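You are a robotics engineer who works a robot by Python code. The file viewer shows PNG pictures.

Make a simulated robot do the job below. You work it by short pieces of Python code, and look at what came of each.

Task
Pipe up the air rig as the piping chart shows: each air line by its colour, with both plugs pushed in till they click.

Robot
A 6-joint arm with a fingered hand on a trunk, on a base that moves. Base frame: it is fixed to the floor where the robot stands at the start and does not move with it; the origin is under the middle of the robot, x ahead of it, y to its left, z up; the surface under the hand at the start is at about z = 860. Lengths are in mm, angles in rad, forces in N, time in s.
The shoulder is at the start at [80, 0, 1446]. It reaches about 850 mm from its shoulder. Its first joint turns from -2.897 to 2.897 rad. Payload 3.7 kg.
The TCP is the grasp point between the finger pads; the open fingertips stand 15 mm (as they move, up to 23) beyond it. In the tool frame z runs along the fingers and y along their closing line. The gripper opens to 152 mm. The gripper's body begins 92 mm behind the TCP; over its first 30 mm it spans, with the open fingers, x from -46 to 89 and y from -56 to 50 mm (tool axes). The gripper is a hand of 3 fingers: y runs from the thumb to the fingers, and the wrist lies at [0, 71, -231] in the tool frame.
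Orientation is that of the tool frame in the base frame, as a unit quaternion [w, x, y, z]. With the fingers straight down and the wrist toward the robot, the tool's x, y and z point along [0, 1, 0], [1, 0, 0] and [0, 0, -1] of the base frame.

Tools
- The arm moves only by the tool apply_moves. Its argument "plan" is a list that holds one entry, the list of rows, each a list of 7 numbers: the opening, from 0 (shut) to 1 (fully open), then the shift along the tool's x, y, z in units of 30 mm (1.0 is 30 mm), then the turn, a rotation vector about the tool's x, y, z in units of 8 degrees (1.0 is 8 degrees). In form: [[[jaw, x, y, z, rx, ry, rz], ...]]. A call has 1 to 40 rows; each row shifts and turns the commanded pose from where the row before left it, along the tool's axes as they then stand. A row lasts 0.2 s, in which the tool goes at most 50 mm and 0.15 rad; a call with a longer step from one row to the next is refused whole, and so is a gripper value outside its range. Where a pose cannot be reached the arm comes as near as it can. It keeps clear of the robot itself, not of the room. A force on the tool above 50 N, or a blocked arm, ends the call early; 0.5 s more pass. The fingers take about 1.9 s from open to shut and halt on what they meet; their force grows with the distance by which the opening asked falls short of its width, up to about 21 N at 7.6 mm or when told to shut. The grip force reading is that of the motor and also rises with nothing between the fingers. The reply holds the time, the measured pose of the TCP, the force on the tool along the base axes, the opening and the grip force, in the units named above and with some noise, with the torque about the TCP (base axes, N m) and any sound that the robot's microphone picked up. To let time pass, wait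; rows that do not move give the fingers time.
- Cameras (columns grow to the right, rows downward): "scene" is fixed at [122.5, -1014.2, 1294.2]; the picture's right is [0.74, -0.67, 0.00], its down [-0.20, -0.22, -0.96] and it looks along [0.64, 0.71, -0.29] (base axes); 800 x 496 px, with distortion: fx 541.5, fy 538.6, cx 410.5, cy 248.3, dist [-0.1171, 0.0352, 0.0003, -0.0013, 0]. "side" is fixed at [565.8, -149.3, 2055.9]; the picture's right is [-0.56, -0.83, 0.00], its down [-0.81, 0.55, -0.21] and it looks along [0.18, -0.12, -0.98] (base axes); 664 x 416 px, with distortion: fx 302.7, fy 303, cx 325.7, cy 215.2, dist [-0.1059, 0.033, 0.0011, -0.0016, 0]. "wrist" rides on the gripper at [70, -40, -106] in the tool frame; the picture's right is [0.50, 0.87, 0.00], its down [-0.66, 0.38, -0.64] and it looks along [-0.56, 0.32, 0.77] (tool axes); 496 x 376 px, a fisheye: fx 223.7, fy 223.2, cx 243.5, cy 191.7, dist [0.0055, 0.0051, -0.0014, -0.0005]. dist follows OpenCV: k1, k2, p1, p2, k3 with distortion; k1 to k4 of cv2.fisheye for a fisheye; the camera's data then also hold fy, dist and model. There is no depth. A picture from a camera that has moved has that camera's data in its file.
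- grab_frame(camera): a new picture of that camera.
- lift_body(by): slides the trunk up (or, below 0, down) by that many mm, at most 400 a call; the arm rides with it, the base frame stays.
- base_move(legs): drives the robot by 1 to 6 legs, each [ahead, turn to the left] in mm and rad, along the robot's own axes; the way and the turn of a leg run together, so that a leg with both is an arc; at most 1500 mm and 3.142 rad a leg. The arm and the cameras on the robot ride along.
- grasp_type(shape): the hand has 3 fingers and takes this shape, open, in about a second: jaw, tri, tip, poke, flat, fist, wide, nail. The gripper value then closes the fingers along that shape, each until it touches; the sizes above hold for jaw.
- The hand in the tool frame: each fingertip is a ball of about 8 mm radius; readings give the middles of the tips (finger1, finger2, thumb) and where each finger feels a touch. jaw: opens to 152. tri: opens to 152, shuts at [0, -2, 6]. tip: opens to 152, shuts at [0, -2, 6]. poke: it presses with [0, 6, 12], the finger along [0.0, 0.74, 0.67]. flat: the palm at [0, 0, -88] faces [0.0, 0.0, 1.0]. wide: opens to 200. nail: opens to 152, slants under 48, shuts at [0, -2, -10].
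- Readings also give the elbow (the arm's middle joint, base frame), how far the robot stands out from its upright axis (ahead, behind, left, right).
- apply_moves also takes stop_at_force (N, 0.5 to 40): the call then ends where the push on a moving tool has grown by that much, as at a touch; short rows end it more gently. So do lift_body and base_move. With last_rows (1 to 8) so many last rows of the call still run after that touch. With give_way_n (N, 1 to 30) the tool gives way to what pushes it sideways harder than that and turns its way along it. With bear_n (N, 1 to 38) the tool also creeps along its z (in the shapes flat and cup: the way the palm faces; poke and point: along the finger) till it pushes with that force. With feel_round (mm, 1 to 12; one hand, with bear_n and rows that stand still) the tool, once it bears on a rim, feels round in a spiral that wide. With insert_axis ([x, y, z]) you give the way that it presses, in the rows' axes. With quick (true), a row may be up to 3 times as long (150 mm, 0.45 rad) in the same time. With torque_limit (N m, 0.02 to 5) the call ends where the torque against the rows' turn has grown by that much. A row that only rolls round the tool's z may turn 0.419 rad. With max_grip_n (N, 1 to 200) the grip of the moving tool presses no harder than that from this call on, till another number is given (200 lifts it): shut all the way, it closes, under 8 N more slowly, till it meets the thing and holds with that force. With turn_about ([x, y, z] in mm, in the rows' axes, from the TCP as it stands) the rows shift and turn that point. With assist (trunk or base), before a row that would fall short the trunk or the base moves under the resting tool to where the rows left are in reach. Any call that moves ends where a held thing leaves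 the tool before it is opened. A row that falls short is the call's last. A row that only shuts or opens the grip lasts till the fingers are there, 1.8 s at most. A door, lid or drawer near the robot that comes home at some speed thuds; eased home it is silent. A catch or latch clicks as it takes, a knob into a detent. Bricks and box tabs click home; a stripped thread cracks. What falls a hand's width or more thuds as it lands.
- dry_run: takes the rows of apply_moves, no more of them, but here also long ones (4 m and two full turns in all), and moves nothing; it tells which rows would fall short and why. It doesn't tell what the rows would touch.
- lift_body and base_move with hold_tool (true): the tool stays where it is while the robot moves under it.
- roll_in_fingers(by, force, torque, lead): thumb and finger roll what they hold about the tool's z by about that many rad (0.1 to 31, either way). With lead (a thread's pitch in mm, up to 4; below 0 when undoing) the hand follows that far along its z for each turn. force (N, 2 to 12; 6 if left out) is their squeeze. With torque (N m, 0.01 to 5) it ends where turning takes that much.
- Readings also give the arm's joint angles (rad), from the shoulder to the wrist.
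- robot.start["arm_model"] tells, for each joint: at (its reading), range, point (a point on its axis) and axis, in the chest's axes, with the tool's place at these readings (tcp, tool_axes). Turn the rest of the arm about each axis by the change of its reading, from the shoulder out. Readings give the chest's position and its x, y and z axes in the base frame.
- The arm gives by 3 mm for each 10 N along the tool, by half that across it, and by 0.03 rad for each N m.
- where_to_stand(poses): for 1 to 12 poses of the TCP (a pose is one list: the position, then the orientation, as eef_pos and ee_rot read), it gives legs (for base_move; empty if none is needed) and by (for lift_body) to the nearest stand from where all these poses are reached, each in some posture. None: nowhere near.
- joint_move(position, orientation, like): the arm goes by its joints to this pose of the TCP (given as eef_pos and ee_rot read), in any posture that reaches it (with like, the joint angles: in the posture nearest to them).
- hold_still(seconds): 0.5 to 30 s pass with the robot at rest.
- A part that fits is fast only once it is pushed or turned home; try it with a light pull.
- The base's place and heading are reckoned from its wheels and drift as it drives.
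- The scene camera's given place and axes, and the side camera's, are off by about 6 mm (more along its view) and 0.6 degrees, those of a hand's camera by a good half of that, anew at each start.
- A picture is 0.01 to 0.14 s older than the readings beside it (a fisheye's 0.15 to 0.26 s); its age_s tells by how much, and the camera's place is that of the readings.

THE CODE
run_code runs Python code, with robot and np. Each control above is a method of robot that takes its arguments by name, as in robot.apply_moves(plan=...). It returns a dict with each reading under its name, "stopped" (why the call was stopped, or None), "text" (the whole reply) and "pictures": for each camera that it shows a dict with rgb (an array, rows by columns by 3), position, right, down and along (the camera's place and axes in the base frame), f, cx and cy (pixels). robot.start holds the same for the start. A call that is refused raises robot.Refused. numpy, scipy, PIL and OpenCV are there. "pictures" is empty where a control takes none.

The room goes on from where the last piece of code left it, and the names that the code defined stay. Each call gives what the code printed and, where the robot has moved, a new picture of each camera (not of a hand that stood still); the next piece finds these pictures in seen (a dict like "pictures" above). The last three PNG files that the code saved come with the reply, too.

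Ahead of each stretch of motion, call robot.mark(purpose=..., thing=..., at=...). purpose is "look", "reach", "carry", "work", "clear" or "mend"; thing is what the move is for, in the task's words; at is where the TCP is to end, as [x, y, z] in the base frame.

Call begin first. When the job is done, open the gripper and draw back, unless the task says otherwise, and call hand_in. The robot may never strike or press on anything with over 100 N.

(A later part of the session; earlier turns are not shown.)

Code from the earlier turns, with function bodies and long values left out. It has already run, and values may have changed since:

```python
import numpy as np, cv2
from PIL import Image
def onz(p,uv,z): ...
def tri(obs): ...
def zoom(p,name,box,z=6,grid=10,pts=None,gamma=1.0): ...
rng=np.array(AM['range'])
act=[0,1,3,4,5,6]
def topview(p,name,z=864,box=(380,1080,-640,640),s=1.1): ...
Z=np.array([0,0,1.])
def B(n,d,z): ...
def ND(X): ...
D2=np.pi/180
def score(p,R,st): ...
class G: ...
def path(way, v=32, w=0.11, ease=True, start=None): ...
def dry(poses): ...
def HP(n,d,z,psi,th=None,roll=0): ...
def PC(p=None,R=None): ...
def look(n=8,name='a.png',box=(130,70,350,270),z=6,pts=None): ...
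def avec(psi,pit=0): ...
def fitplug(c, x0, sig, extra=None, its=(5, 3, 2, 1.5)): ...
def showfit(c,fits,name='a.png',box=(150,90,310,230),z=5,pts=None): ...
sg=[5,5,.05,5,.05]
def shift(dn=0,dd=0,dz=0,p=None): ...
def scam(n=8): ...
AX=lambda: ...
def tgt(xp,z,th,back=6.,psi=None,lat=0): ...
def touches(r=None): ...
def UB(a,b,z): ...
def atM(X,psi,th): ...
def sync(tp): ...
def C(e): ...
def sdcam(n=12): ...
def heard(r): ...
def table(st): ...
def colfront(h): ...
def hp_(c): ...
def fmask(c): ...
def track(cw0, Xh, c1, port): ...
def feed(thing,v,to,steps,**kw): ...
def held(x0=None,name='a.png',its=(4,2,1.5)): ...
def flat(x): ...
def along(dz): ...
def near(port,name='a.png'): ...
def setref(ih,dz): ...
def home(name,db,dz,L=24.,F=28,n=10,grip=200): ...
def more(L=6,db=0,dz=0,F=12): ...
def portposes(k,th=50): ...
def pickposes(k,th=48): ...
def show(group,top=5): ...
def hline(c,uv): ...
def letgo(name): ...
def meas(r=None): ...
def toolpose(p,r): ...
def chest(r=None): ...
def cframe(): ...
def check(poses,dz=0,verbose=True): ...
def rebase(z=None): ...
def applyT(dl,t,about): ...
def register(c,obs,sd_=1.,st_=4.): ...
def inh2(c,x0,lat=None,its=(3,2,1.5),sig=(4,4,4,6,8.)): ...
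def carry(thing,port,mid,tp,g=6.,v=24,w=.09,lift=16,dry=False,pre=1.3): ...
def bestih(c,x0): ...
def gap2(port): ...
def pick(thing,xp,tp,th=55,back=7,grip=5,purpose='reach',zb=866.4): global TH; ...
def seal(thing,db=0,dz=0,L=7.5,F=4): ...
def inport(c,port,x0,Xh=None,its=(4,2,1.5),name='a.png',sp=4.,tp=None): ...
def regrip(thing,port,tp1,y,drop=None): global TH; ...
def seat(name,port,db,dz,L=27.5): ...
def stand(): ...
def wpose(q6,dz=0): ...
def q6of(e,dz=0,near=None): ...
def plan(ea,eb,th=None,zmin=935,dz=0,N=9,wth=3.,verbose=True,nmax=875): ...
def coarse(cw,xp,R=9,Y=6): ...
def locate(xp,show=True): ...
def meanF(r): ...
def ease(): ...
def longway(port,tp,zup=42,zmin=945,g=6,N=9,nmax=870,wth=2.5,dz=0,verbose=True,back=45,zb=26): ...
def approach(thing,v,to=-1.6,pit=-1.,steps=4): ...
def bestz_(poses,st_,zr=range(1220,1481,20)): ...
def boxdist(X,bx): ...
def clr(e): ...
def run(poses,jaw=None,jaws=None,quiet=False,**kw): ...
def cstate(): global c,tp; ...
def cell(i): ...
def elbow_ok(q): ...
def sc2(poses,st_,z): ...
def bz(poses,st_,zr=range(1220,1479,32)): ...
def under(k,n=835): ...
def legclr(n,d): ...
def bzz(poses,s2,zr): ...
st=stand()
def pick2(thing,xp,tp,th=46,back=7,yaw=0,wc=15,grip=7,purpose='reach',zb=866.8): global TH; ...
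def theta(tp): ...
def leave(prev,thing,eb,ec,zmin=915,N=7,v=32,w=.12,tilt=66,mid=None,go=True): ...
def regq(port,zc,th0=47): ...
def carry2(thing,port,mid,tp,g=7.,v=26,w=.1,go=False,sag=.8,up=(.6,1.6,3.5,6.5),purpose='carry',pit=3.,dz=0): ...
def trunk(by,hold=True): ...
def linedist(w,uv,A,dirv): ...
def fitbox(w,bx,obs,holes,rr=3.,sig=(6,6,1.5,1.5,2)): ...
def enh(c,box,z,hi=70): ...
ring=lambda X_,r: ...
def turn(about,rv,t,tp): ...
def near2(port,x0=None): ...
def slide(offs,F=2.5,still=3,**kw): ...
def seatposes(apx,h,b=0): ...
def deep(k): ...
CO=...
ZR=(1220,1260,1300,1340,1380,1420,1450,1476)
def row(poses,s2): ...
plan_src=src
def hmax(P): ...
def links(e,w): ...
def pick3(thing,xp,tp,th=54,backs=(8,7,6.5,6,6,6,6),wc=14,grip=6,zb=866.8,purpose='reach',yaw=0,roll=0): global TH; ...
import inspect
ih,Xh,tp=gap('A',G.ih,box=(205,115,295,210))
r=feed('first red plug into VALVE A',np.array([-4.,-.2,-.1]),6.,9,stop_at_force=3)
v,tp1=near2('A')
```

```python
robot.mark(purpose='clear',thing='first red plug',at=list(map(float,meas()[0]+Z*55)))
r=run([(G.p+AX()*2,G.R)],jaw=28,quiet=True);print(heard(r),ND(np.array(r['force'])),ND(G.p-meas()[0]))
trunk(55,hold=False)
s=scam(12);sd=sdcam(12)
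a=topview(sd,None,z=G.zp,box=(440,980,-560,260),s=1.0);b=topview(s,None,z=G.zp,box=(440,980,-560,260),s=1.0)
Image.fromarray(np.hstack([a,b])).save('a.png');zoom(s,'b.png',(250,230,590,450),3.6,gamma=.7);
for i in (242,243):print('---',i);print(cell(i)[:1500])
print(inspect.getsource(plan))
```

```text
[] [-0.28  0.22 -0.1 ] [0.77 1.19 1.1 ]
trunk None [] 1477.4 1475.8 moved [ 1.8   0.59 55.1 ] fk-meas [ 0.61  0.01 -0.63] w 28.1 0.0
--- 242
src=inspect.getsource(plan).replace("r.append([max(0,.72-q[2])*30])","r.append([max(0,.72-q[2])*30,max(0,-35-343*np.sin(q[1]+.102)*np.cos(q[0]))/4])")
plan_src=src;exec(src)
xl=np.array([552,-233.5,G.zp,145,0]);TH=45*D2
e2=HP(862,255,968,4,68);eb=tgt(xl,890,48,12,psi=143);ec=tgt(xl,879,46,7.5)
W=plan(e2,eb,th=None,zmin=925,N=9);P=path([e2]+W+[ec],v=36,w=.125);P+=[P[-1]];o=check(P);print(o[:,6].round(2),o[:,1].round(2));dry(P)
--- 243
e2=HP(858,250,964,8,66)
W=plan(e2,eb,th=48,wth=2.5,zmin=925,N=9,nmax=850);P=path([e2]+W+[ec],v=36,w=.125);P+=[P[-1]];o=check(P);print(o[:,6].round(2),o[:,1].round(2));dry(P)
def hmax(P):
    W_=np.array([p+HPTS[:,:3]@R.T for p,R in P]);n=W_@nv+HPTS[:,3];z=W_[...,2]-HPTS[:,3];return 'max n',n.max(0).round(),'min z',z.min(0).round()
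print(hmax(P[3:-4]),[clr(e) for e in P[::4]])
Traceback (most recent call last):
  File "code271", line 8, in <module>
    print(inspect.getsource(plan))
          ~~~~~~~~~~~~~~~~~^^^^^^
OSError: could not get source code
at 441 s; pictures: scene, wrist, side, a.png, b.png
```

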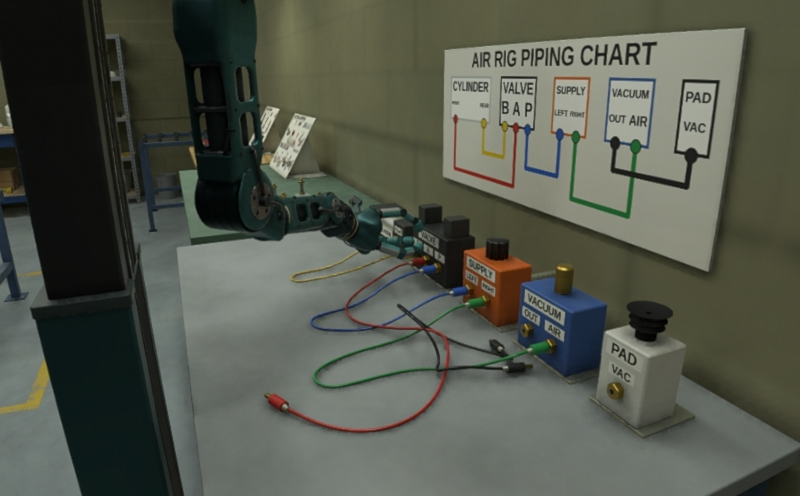

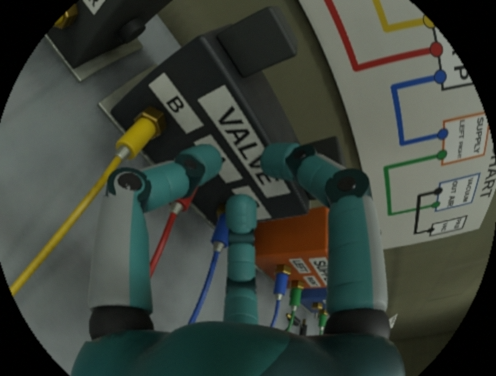

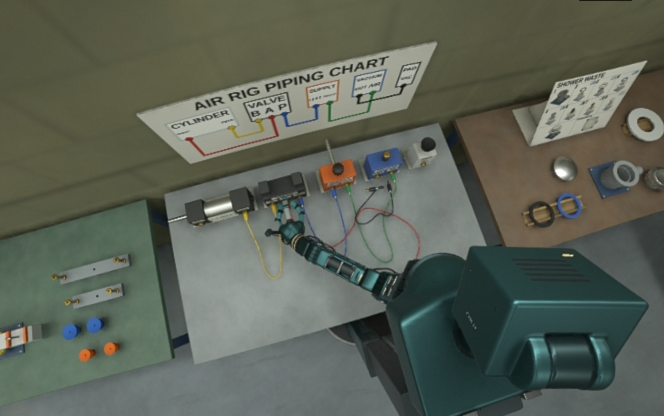

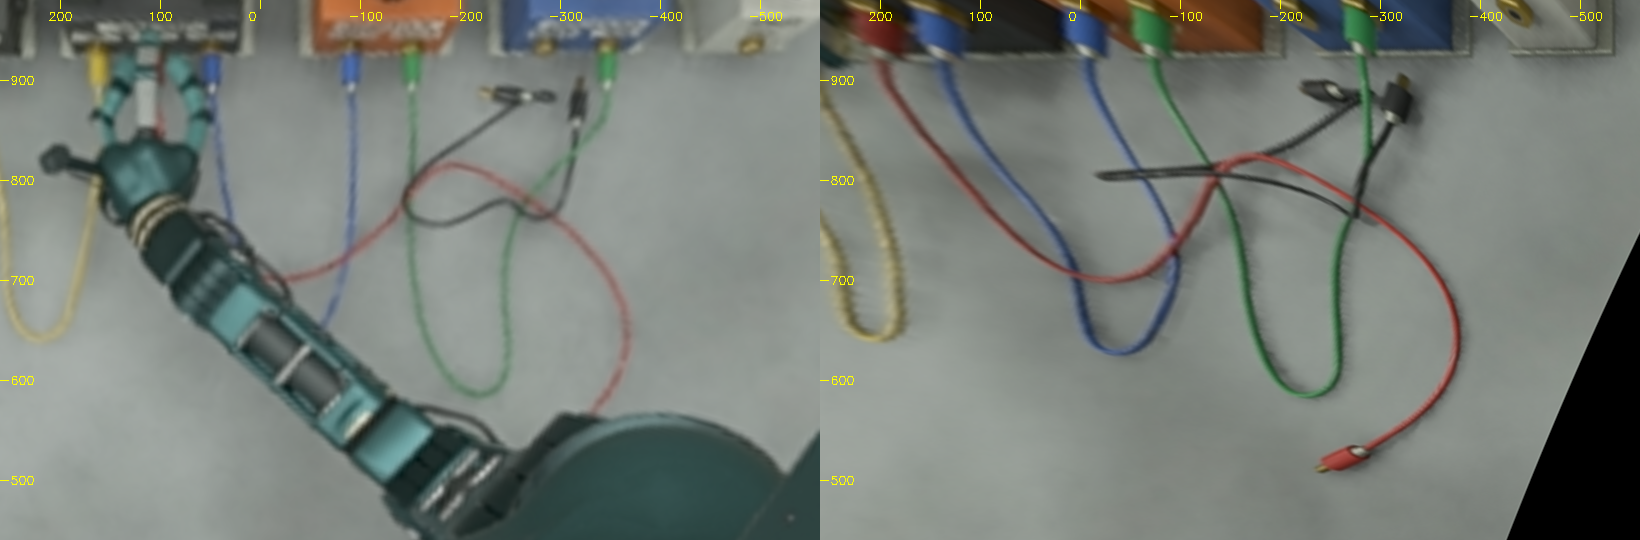

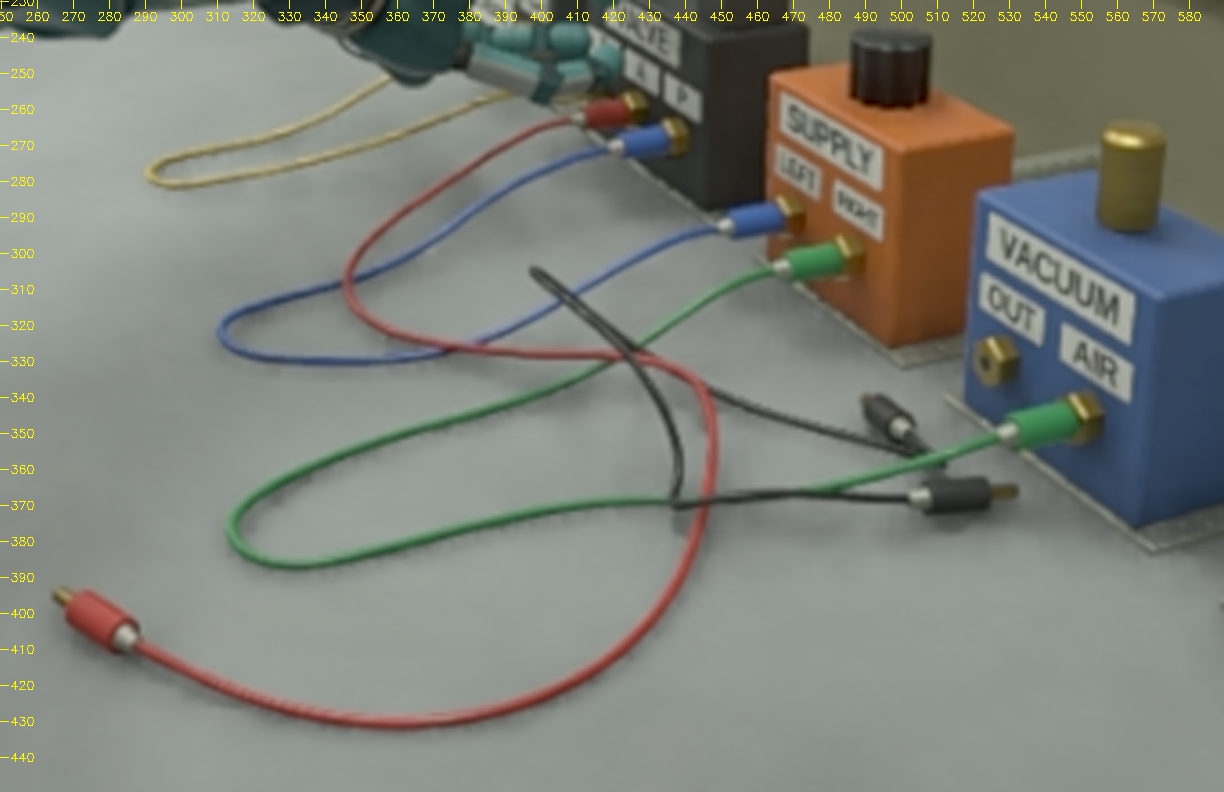

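```python
print(plan_src)
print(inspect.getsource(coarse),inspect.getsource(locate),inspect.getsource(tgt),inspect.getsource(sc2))
u=np.array([[266,393.5],[286.5,405.5]]);Xs=[ND(onz(s,q,G.zp)) for q in u];print(Xs,np.degrees(np.arctan2(*(Xs[0]-Xs[1])[[1,0]])))
```

```text
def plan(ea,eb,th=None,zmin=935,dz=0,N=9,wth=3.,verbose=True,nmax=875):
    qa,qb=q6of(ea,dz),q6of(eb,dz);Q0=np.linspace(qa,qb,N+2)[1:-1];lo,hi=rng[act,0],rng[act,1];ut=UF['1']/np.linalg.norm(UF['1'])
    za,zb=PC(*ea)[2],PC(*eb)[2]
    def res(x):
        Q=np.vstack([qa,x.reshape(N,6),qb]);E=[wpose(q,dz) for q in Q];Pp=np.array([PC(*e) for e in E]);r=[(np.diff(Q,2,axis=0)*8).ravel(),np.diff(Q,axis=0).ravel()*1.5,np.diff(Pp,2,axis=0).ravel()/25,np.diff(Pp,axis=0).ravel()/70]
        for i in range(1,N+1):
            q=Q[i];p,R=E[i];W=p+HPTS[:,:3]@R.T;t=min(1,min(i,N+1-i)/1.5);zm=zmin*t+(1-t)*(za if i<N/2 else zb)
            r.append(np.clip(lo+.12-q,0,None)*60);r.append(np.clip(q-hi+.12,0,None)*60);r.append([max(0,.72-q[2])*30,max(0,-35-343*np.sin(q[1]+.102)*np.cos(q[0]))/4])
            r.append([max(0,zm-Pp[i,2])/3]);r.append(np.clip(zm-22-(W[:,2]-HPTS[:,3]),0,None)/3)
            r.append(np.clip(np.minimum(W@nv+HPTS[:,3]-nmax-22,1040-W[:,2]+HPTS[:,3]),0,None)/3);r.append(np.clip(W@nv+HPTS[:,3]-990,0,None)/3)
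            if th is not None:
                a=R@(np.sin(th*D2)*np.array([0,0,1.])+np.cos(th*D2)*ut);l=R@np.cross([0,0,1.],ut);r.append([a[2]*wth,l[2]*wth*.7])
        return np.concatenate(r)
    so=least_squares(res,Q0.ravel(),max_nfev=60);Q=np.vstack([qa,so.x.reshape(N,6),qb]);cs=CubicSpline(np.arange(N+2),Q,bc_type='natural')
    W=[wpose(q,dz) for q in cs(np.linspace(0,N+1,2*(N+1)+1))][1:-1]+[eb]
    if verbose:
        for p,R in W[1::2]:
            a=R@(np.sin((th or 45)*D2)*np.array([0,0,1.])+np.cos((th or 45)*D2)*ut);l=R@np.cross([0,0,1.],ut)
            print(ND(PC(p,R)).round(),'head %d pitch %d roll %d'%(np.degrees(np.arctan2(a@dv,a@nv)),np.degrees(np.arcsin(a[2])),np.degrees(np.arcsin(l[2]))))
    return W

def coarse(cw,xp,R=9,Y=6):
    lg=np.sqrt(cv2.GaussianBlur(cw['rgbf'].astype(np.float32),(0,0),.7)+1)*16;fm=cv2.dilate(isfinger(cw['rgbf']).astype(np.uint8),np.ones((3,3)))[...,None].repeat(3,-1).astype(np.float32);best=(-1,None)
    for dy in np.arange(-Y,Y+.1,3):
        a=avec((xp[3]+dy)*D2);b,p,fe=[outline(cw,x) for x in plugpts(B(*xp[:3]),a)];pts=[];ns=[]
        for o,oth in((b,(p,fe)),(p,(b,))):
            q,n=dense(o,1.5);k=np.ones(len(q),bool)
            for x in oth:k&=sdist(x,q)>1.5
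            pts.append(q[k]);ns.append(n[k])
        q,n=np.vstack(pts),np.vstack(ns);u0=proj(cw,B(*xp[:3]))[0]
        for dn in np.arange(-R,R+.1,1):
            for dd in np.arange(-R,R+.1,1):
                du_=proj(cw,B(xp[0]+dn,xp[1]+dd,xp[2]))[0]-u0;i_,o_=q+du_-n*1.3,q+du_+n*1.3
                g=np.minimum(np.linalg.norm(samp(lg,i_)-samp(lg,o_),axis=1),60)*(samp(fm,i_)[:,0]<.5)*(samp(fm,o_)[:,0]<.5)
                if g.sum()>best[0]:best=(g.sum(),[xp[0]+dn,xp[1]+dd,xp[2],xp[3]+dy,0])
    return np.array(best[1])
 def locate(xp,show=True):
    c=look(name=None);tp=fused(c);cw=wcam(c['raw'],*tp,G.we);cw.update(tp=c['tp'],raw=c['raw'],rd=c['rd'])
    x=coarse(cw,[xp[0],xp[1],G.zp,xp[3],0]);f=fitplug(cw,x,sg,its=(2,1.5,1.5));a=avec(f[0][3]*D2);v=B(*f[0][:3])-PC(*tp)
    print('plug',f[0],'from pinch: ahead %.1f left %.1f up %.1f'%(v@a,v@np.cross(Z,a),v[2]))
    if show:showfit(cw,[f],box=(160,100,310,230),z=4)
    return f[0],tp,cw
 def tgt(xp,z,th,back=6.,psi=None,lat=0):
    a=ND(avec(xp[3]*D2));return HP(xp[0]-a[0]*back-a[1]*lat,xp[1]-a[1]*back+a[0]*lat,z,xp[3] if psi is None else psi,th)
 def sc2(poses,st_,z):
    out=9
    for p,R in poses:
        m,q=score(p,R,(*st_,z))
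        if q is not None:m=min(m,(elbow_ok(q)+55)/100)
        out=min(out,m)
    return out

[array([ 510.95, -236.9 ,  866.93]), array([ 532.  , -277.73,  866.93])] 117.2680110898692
at 441 s; pictures: none, as the robot has not moved
```

```python
x0=coarse(s,[524,-262,G.zp,117,0],R=6,Y=9);f=fitplug(s,x0,sg,its=(2,1.5,1.5));print(x0,f[0]);showfit(s,[f],'a.png',(255,380,305,420),16)
xr=f[0].copy()
print(ZR)
for th in (42,46,50,53):print(th,row([tgt(xr,879,th,7),tgt(xr,867,th,5),tgt(xr,900,th,5)],st))
for k in('c1R',):print(k,row(seatposes(CO[k][0],45,0),st),'|',row(seatposes(CO[k][0],45,0),[st[0],st[1],16*D2]))
print('c2R',row(seatposes(CO['c2R'][0],30,0),st),'|',row(seatposes(CO['c2R'][0],30,0),[st[0],st[1],16*D2]))
for s2 in(st,[st[0],st[1],16*D2],[420,-85,0],[420,-40,0],[420,0,0],[420,60,0]):print('FRONT',np.round(s2,2),row(deep('FRONT'),s2),'c2R',row(seatposes(CO['c2R'][0],30,0),s2))
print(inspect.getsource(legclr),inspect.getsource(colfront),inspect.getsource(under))
```

```text
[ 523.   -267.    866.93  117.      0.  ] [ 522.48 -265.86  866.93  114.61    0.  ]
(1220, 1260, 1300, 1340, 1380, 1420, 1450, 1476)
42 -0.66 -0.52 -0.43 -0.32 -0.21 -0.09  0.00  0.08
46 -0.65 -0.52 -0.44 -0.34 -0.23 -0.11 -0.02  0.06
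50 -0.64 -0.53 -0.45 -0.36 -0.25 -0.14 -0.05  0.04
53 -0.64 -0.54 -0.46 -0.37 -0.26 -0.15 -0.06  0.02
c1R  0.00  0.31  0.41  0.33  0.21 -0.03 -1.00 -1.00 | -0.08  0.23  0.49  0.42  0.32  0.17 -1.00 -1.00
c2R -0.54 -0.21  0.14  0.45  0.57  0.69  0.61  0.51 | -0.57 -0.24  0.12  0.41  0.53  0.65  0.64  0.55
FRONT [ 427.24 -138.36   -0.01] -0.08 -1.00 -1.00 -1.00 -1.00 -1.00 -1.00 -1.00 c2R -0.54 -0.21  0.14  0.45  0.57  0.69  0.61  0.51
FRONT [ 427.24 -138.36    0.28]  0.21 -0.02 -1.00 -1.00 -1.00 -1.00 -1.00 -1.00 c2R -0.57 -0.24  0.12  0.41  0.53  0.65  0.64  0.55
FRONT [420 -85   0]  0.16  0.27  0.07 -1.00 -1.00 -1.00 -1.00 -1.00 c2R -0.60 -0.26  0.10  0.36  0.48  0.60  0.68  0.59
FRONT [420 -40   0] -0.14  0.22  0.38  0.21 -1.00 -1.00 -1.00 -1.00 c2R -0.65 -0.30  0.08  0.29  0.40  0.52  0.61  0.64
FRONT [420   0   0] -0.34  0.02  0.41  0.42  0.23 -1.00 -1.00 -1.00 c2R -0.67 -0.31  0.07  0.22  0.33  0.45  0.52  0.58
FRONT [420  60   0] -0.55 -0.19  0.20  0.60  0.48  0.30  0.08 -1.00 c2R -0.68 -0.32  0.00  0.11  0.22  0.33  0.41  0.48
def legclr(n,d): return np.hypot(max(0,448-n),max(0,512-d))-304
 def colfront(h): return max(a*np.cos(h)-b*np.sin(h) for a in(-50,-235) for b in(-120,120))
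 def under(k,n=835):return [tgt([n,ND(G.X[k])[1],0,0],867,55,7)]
at 441 s; pictures: a.png
```

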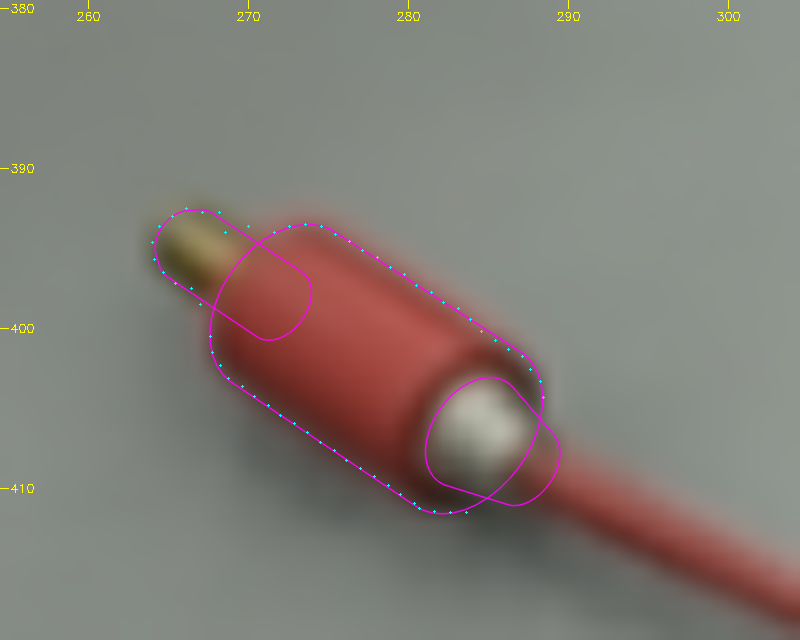

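```python
TH=46*D2;G.off=np.zeros(3)
print(ND(PC()),theta(meas())/D2)
e2=HP(868,98,962,4,70);eb=tgt(xr,895,48,13,psi=113);ec=tgt(xr,879,47,7.5)
W=plan(e2,eb,th=48,wth=2.5,zmin=960,N=9,nmax=850);P=path([e2]+W+[ec],v=36,w=.125);P+=[P[-1]];o=check(P);print(o[:,6].round(2),o[:,1].round(2));dry(P)
print(hmax(P[3:-4]),[clr(e) for e in P[::4]])
for th in(46,50):
    e=tgt(xr,866.5,th,5);print(th,score(*e,(*st,1475.8)),elbow_ok(score(*e,(*st,1475.8))[1]))
print(rng[act])
```

```text
[893.95 104.64 951.52] 74.83276958332829
[842.  82. 979.] head 14 pitch 11 roll 6
[ 838.   59. 1007.] head 25 pitch 6 roll 11
[ 843.   23. 1036.] head 37 pitch 6 roll 17
[ 853.  -24. 1058.] head 47 pitch 7 roll 26
[ 854.  -80. 1061.] head 57 pitch 5 roll 37
[ 838. -139. 1048.] head 67 pitch -3 roll 47
[ 796. -194. 1023.] head 77 pitch -16 roll 47
[ 730. -242.  985.] head 90 pitch -27 roll 35
[ 643. -276.  938.] head 107 pitch -24 roll 19
[ 528. -278.  895.] head 113 pitch 0 roll 0
rows 29 min margin 0.06 min elbow z 1133.0 min q4 1.53 max dq 0.22 end [ 1.05 -0.06  1.53 -0.59 -1.89 -2.33]
[0.99 0.87 0.74 0.62 0.52 0.44 0.37 0.31 0.22 0.17 0.13 0.11 0.11 0.12 0.12 0.11 0.12 0.12 0.12 0.12 0.11 0.1  0.09 0.08 0.07 0.06 0.09 0.12 0.12] [-0.13 -0.19 -0.22 -0.24 -0.24 -0.22 -0.21 -0.21 -0.21 -0.2  -0.21 -0.21 -0.21 -0.22 -0.22 -0.23 -0.23 -0.23 -0.23 -0.22 -0.2  -0.17 -0.14 -0.11
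 -0.09 -0.05 -0.05 -0.06 -0.06]
every row is in reach
fingertips at the last pose, as now bent (base frame): [[412.0, -401.0, 902.0], [434.0, -422.0, 877.0], [396.0, -426.0, 878.0]]
('max n', array([881., 781., 773., 821., 801., 845., 862.]), 'min z', array([ 883.,  990., 1060.,  943.,  911.,  968.,  920.])) [{'val': (12.5, 0)}, {}, {}, {}, {}, {}, {}, {}]
46 (np.float64(0.16486068341623983), array([ 1.05, -0.07,  0.  ,  1.51, -0.58, -1.84, -2.3 ])) 5.776251501299682
50 (np.float64(0.1460815187429252), array([ 1.05, -0.02,  0.  ,  1.41, -0.58, -1.86, -2.32])) 13.947313320781104
[[-2.86  2.86]
 [-1.15  2.16]
 [ 0.03  2.57]
 [-2.86  2.86]
 [-2.01  0.96]
 [-3.    3.  ]]
at 441 s; pictures: scene, wrist, side
```

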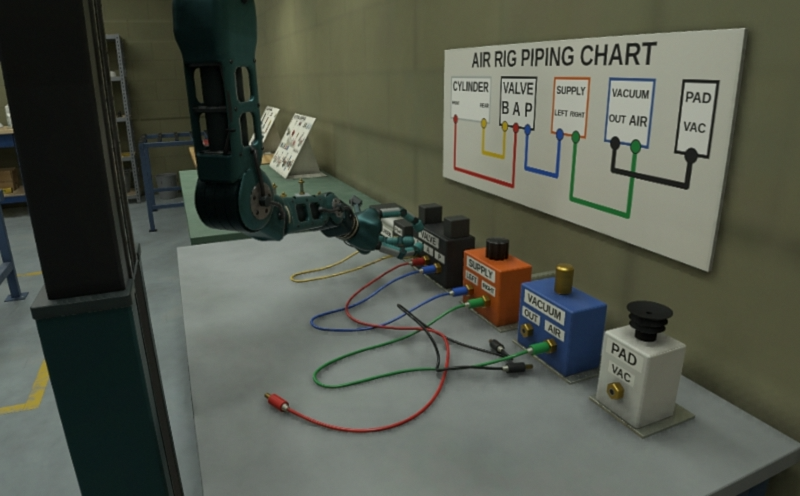

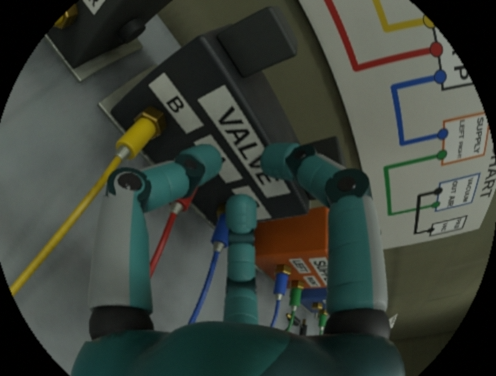

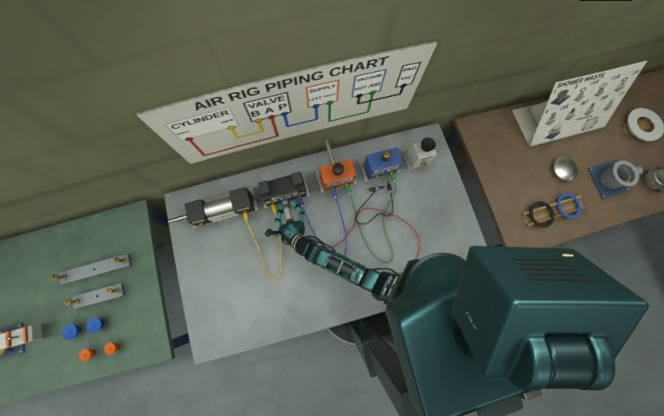

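```python
robot.mark(purpose='reach',thing='second red plug',at=list(map(float,ec[0])))
r=run(P,jaws=[28/152]*6+[25/152]*(len(P)-6))
xp,tp,cw=locate(xr,show=True)
```

```text
t 446.6 stop None ND [ 525.49 -271.07  892.7 ] err [ 0.83 -0.45  2.48] 0.004 F [-0.35  0.1  -0.7 ] w 25.5 0.1 tips [[18.1, 10.4, 5.0], [-18.0, 11.6, 5.4], [0.0, -21.2, 6.6]] q [1.049, -0.051, 0.0, 1.531, -0.586, -1.894, -2.337] chest z 1477.4
   > joints allow a turn about the tool's z of: [0.175, -0.698]
plug [ 521.5  -264.52  866.93  113.78    0.  ] from pinch: ahead 10.0 left 1.2 up -13.8
at 447 s; pictures: scene, wrist, side, a.png
```

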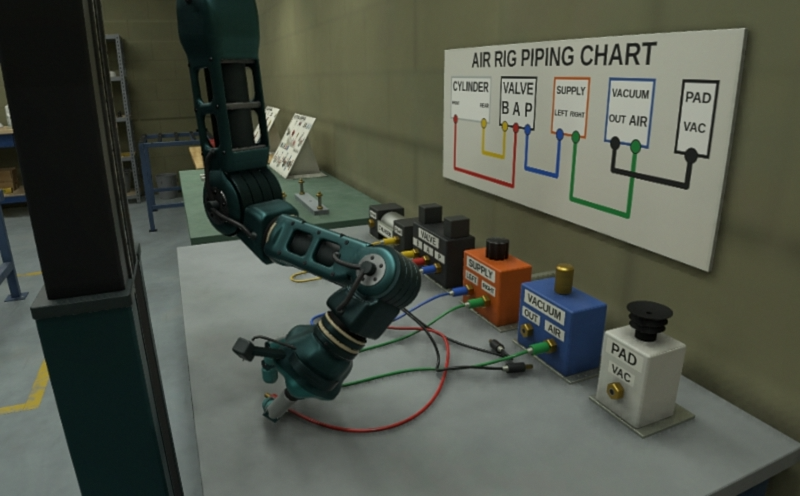

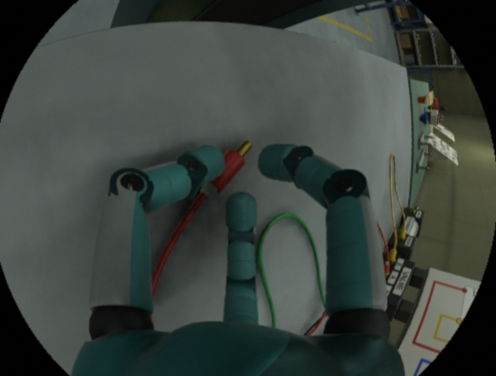

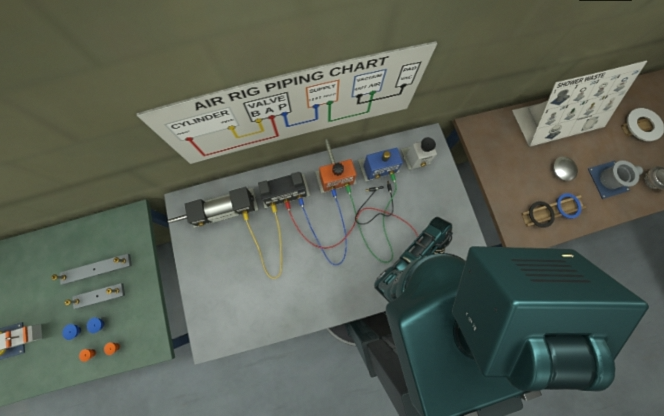

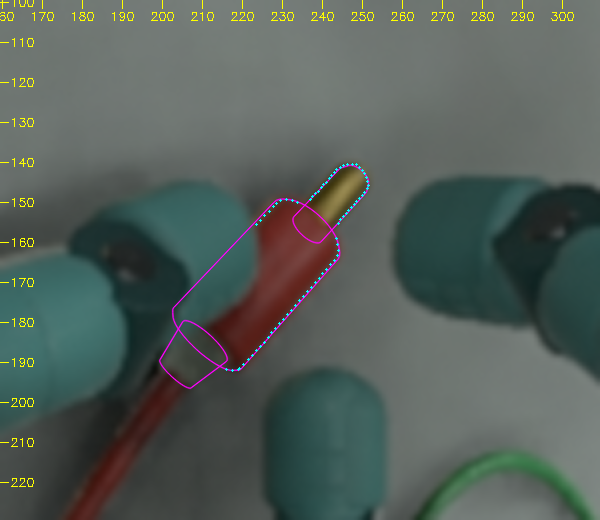

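```python
ih,tp=pick3('second red plug',xp,tp,th=45.5,backs=(8.5,7,6,5.7,5.7,5.7,5.7),wc=14,grip=6,zb=866.9);print(touches())
```

```text
stop None ['mean force: [-1.0, -0.13, 8.16]'] w 21.2 6.2 r [10.5 16.9 16. ] [3.8 6.4 3.6] q [1.065, -0.075, 0.0, 1.518, -0.585, -1.838, -2.292]
ref [ 520.83 -270.97  866.87] in hand [ 5.75 -1.    0.11  3.    0.36] +- [0.33 0.26 0.42 0.83 1.28] -> axis z 866.95 pitch 0.1 tips [[12.6, 0.4, 16.0], [1.1, -14.5, 0.6], [-0.6, 13.8, 2.8]] touch [[17.2, -0.2, 8.6], [0.6, -10.2, 0.1], [2.5, 11.3, -3.0]]
[array([17.17, -0.21,  8.62]), array([  0.57, -10.19,   0.15]), array([ 2.55, 11.27, -2.97])]
at 449 s; pictures: scene, wrist, side, a.png
```

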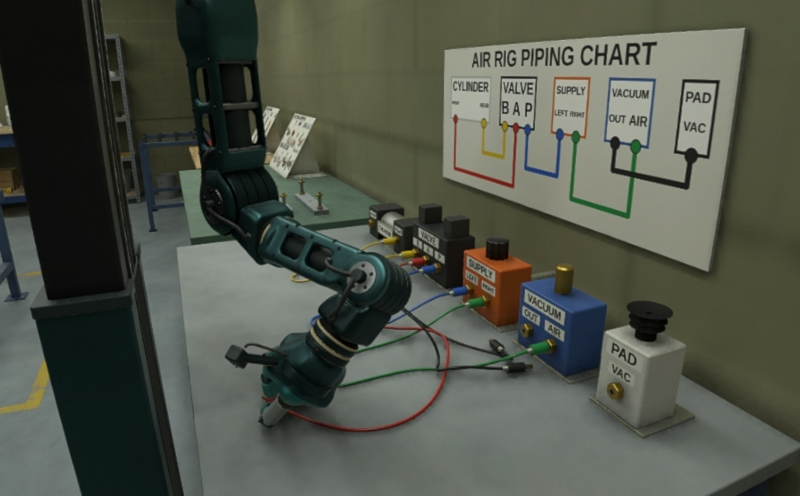

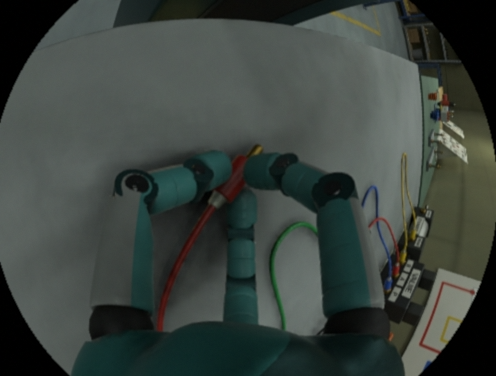

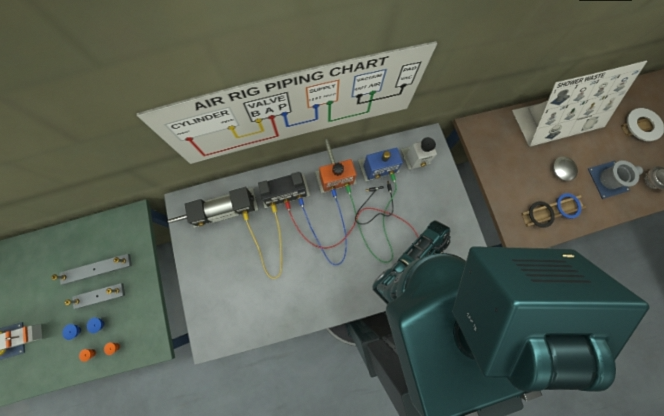

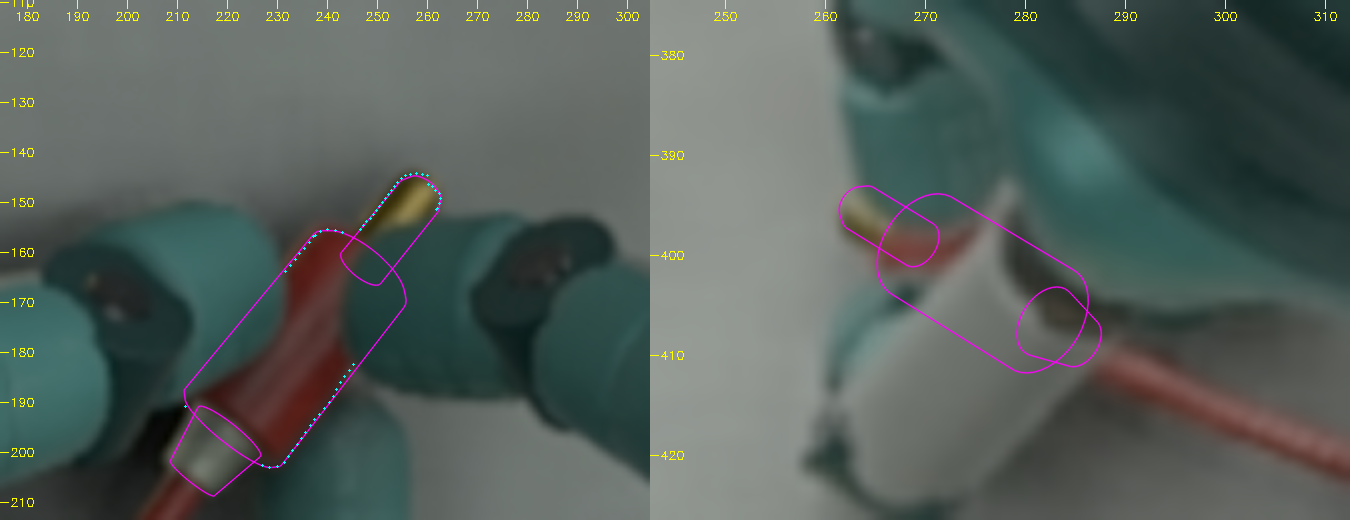

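```python
apex=UB(12,325,949.);hp=G.psi/D2+30;ac=avec(hp*D2);lc=np.cross(Z,ac);apt=apex+B(.5,-.4,0);Mx=apt.copy();Mx[2]=0
sync(tp);G.off=G.off+Z*1.6
P0=[shift(0,0,z) for z in(.8,1.8,3.2,5,8)]
ea=(tp[0]+Z*20+B(6,1,0),tp[1]);eh=atM(Mx-ac*14+lc*1.5+Z*966,hp-2,43);eb=atM(Mx-ac*75+Z*965+lc*-25,hp+4,44)
W=plan(ea,eb,th=45.5,wth=4,zmin=955,N=9,nmax=840)
P=P0+path([C(e) for e in [ea]+W+[eh]],v=27,w=.095,start=P0[-1]);P+=[P[-1]];o=check(P);print(o[:,6].round(2),o[:,1].round(2));dry(P)
print(hmax(P[10:-8]),[clr(e) for e in P[-10::2]],len(P))
```

```text
[ 574. -274.  931.] head 136 pitch -10 roll 6
[ 619. -252.  955.] head 150 pitch -18 roll 11
[ 661. -209.  958.] head 153 pitch -22 roll 18
[ 701. -152.  956.] head 144 pitch -23 roll 27
[734. -88. 955.] head 128 pitch -16 roll 36
[758. -26. 955.] head 112 pitch -5 roll 37
[779.  30. 955.] head 95 pitch 2 roll 29
[803.  83. 955.] head 78 pitch 4 roll 18
[834. 133. 958.] head 58 pitch 3 roll 9
[876. 179. 964.] head 34 pitch -1 roll 0
rows 48 min margin 0.09 min elbow z 1133.0 min q4 1.36 max dq 0.14 end [-0.68  0.35  1.36  0.54 -1.3   0.96]
[0.17 0.17 0.16 0.16 0.15 0.12 0.09 0.09 0.1  0.1  0.11 0.11 0.11 0.11 0.11 0.11 0.11 0.11 0.12 0.12 0.12 0.12 0.12 0.12 0.12 0.12 0.12 0.12 0.13
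 0.13 0.14 0.16 0.18 0.2  0.23 0.26 0.3  0.33 0.37 0.42 0.46 0.5  0.54 0.59 0.65 0.69 0.71 0.71] [-0.08 -0.08 -0.08 -0.08 -0.08 -0.09 -0.09 -0.11 -0.13 -0.15 -0.16 -0.18 -0.19 -0.2  -0.21 -0.21 -0.22 -0.21 -0.21 -0.21 -0.21 -0.21 -0.21 -0.2
 -0.2  -0.2  -0.2  -0.19 -0.18 -0.17 -0.15 -0.14 -0.12 -0.1  -0.08 -0.05 -0.03  0.    0.03  0.06  0.09  0.12  0.15  0.2   0.27  0.33  0.35  0.35]
every row is in reach
fingertips at the last pose, as now bent (base frame): [[863.0, -116.0, 976.0], [862.0, -136.0, 962.0], [847.0, -112.0, 960.0]]
('max n', array([879., 780., 845., 847., 795., 861., 867.]), 'min z', array([ 903.,  983., 1088.,  967.,  933.,  986.,  943.])) [{}, {}, {'val': (22.3, 0)}, {'val': (8.1, 0), 'c2': (13.1, 0)}, {'val': (20.0, 6), 'c2': (-0.5, 0)}] 48
at 449 s; pictures: scene, wrist, side
```

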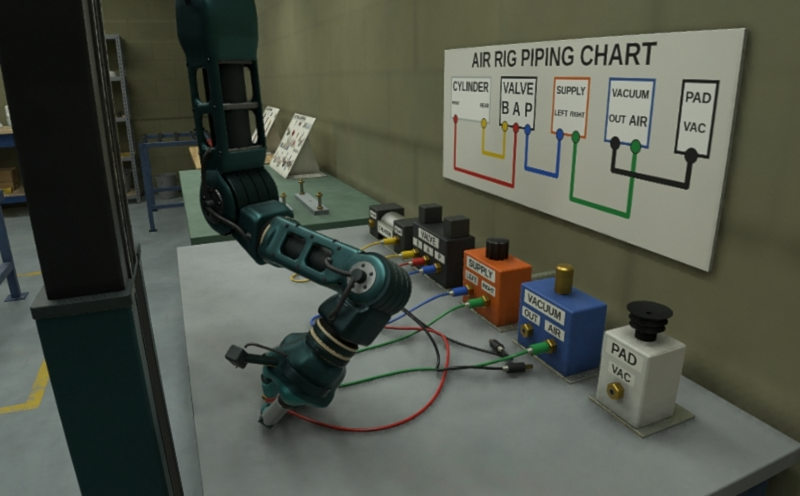

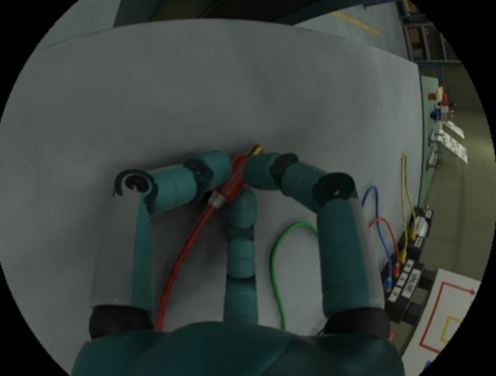

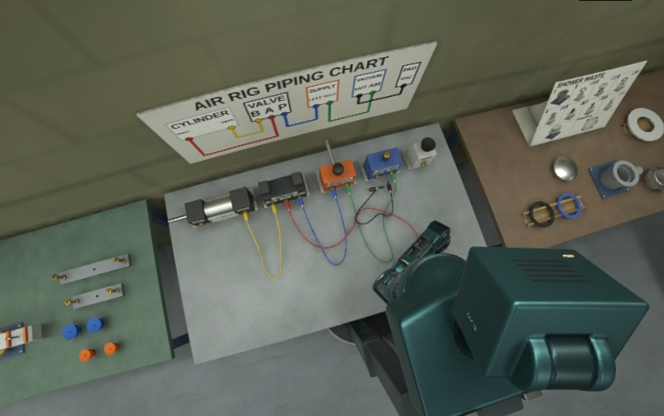

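```python
src2=plan_src.replace("def plan(ea,eb,th=None,","def plan2(ea,eb,extra=None,th=None,").replace("            if th is not None:\n                a=R@","            if extra is not None:r.append(extra(Pp[i],W,q,R))\n            if th is not None:\n                a=R@");exec(src2)
def ex(p,W,q,R):
    n,d,z=ND(p);lim=np.interp(d,[-280,-150,0,60,179],[600,640,690,740,880]);zl=np.interp(d,[-280,0,100,179],[895,905,945,960])
    return [max(0,n-lim)/6,max(0,zl-z)/3,max(0,z-zl-25)/15]
W=plan2(ea,eb,extra=ex,th=45.5,wth=4,zmin=900,N=9,nmax=840)
P=P0+path([C(e) for e in [ea]+W+[eh]],v=27,w=.1,start=P0[-1]);P+=[P[-1]];o=check(P);print(o[:,6].round(2),o[:,1].round(2));dry(P)
print(hmax(P[10:-8]),[clr(e) for e in P[-10::2]],len(P))
Xa=tri([s,sd],[(399,304),(356,220)]) if False else None
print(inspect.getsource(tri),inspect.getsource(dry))
```

```text
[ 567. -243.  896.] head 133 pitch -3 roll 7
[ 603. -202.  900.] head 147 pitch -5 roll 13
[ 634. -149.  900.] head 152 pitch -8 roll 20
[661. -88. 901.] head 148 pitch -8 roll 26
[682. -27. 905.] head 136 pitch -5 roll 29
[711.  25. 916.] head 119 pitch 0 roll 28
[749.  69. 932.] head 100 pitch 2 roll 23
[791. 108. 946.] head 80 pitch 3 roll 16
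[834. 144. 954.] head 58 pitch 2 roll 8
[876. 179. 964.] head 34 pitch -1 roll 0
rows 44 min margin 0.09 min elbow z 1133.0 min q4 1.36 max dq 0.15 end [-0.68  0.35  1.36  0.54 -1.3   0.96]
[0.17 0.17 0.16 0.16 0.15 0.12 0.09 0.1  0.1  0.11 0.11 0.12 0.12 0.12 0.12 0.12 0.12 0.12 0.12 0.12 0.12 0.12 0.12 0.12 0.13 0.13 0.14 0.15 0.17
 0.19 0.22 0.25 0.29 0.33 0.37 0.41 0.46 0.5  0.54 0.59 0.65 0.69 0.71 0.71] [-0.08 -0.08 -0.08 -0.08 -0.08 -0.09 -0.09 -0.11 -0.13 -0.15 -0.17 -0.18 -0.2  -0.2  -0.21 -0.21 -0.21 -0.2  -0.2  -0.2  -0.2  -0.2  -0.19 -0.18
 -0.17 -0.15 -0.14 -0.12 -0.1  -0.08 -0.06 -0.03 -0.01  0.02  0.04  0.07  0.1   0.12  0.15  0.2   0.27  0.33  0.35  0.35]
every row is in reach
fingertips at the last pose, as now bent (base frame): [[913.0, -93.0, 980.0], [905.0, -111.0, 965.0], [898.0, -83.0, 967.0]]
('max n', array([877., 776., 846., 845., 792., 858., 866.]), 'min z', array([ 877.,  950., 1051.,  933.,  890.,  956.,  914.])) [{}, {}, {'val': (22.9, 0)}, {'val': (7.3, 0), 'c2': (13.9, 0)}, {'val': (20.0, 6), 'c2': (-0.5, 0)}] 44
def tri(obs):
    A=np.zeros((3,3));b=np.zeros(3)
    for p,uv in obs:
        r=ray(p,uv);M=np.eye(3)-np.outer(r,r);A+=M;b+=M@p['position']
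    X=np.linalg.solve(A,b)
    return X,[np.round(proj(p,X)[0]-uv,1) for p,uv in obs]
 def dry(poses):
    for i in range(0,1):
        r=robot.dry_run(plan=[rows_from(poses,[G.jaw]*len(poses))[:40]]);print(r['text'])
at 449 s; pictures: scene, wrist, side
```

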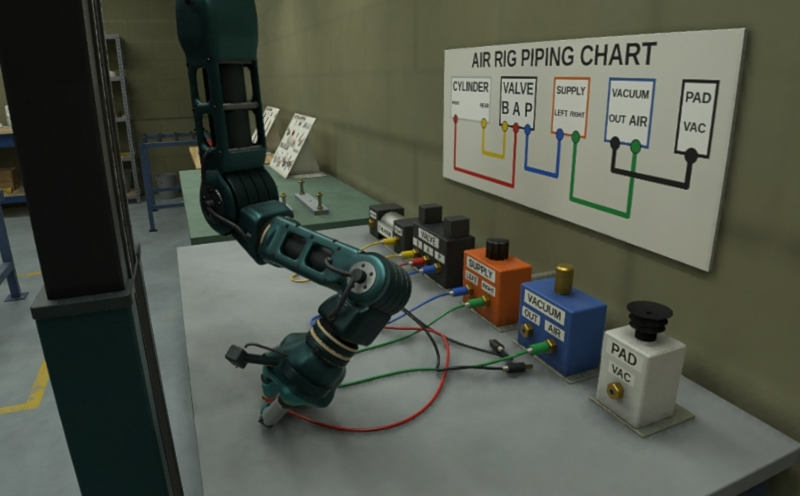

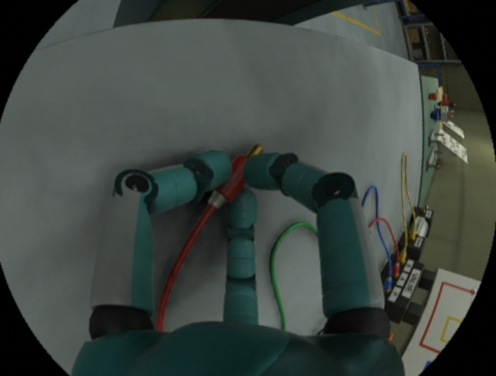

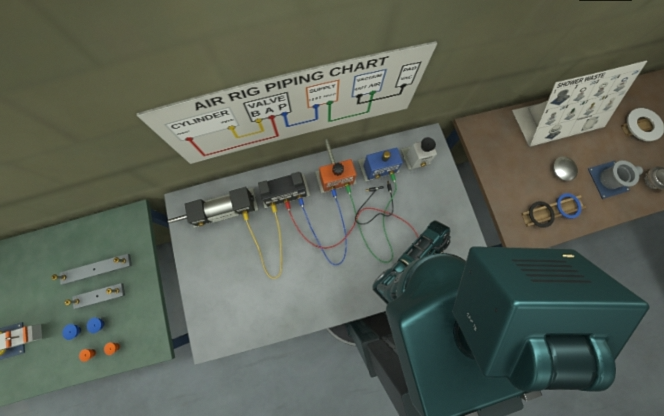

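```python
robot.mark(purpose='carry',thing='second red plug, to seat it in the fingers',at=list(map(float,eh[0])))
r=run(P[:5]);c=look(10,name=None);cc,f,t_=inh2(c,G.ih,its=(3,2,1.5),sig=(2.,2,3,3,5.));print(f[0],touches(),t_.round(1).tolist())
ok=f[0][2]>-3 and abs(f[0][4])<10 and r['grip_force']>2
if ok:
    G.ih=f[0];r=run(P[5:]);G.ih=cstate();print(touches())
else: showfit(cc,[f],'b.png',(190,130,290,215),7)
```

```text
t 450.6 stop None ND [ 520.63 -267.52  885.  ] err [-0.19 -0.21  0.66] 0.004 F [ 0.25 -0.13 -0.5 ] w 19.5 2.5 tips [[11.7, 7.0, 5.2], [-14.8, 8.2, 4.8], [-0.1, -18.0, 5.2]] q [1.061, -0.082, 0.0, 1.552, -0.585, -1.862, -2.304] chest z 1475.9
   > touch: [-, [-12.0, 1.5, 5.3], [-4.2, -10.8, 7.3]]
   > joints allow a turn about the tool's z of: [0.349, -0.698]
[ 5.88 -0.6  -0.89  2.89  1.54] [None, array([-0.42, -7.3 ,  0.57]), array([ 1.43,  7.25, -0.4 ])] [[15.8, -0.2, 17.2], [-0.1, -14.5, 1.6], [-0.1, 15.5, 1.0]]
t 458.9 stop None ND [921.   233.76 972.9 ] err [ 2.53 -1.29 -3.35] 0.005 F [-0.79 -0.79 -0.4 ] w 15.8 2.9 tips [[10.8, 6.9, 4.0], [-15.2, 8.9, 5.6], [-0.2, -15.3, 6.2]] q [-0.672, 0.356, 0.0, 1.337, 0.546, -1.286, 0.941] chest z 1476.1
   > touch: [-, [-12.3, 2.7, 6.5], [-4.7, -9.8, 6.8]]
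   > joints allow a turn about the tool's z of: [1.396, -4.363]
[ 7.21 -1.25 -2.08  1.12  4.03] tips mid-apex: along -10.7 left 0.4 up 13.4 plug z 959.3 pitch 1.6 [[14.4, -0.6, 17.5], [0.4, -15.3, 1.0], [1.5, 13.2, 1.2]]
[None, array([ 0.67, -8.49, -0.03]), array([ 1.12,  6.14, -0.  ])]
at 459 s; pictures: scene, wrist, side, b.png
```

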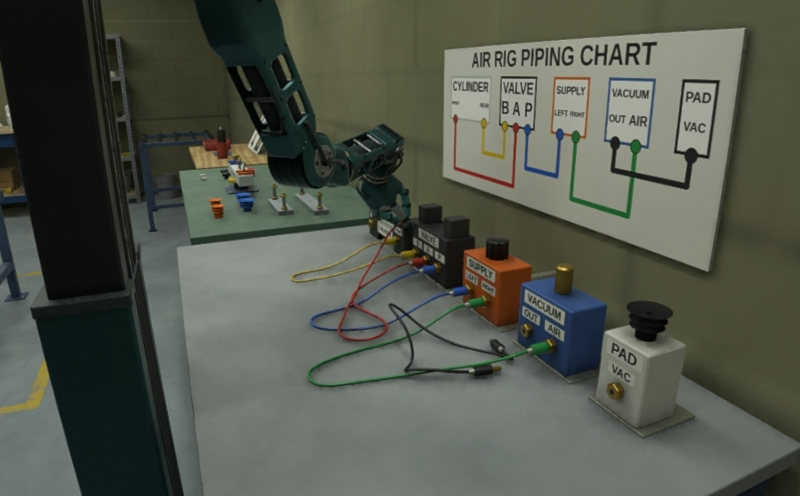

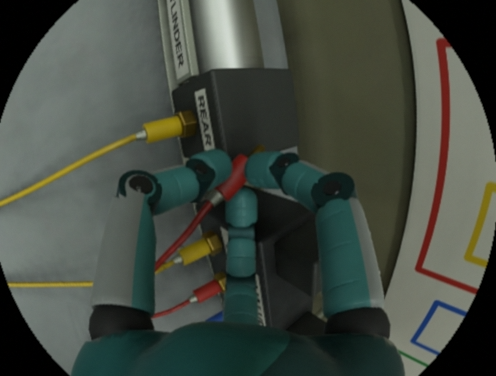

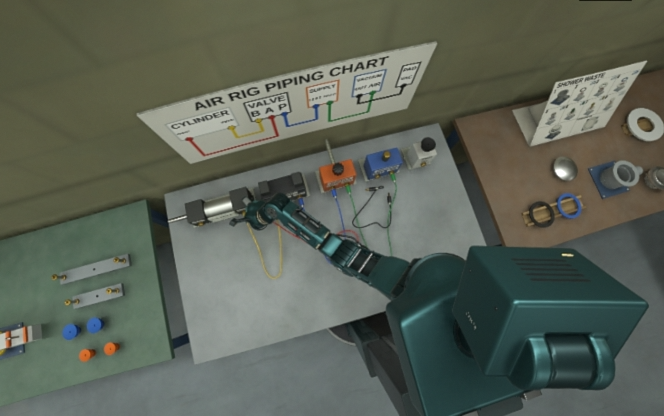

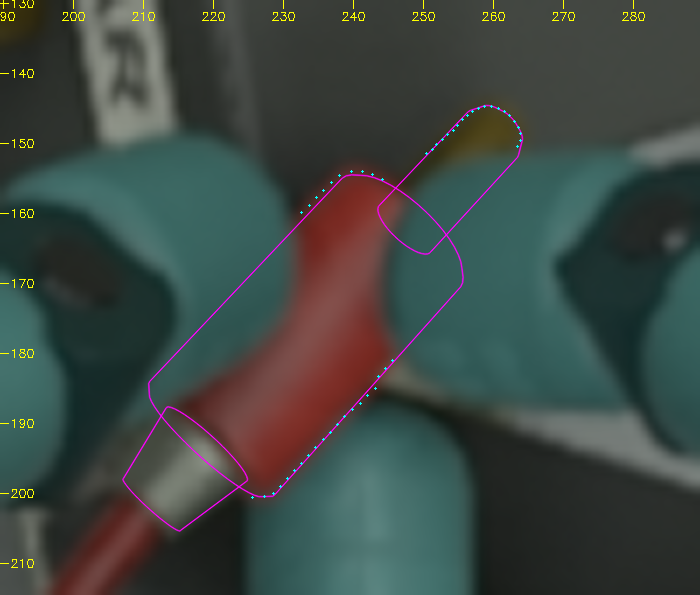

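```python
sync(tp)
E=[C(atM(Mx+ac*b+lc*l+Z*z,hp+h,t)) for b,l,z,h,t in((-8,1,963,-1.5,42.8),(-4.5,1.7,963,-.8,42.4),(-1.5,2,962.2,-.3,42),(0,2.2,960.5,0,41.8),(.3,2.2,959,0,41.8),(.3,2.2,958.2,0,41.8),(.3,2.2,958.2,0,41.8),(.3,2.2,958.2,0,41.8))]
o=check(E)
robot.mark(purpose='work',thing='seat the second red plug deeper in the fingers',at=list(map(float,atM(Mx+Z*951,hp,74)[0])))
r=run(E);G.ih=cstate();print(touches())
```

```text
rows 8 min margin 0.69 min elbow z 1169.0 min q4 1.26 max dq 0.03 end [-0.67  0.41  1.26  0.56 -1.31  0.9 ]
t 461.0 stop None ND [928.96 240.92 970.5 ] err [ 1.74 -1.49 -1.54] 0.005 F [ 0.06  0.44 -0.8 ] w 15.8 3.0 tips [[10.8, 6.9, 4.0], [-15.2, 8.9, 5.6], [-0.2, -15.3, 6.2]] q [-0.661, 0.407, 0.0, 1.257, 0.564, -1.302, 0.897] chest z 1476.1
   > mean force: [-0.69, 0.24, -0.24]
   > touch: [-, [-11.7, 2.4, 6.9], [-4.4, -9.9, 7.2]]
   > joints allow a turn about the tool's z of: [1.571, -4.363]
[ 7.45 -1.34 -2.22  0.64  5.23] tips mid-apex: along -0.8 left 2.0 up 10.8 plug z 956.5 pitch 1.7 [[14.4, -0.6, 17.5], [0.4, -15.3, 1.0], [1.5, 13.2, 1.2]]
[None, array([ 1.21, -7.93, -0.05]), array([ 1.55,  6.37, -0.14])]
at 461 s; pictures: scene, wrist, side, b.png
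```

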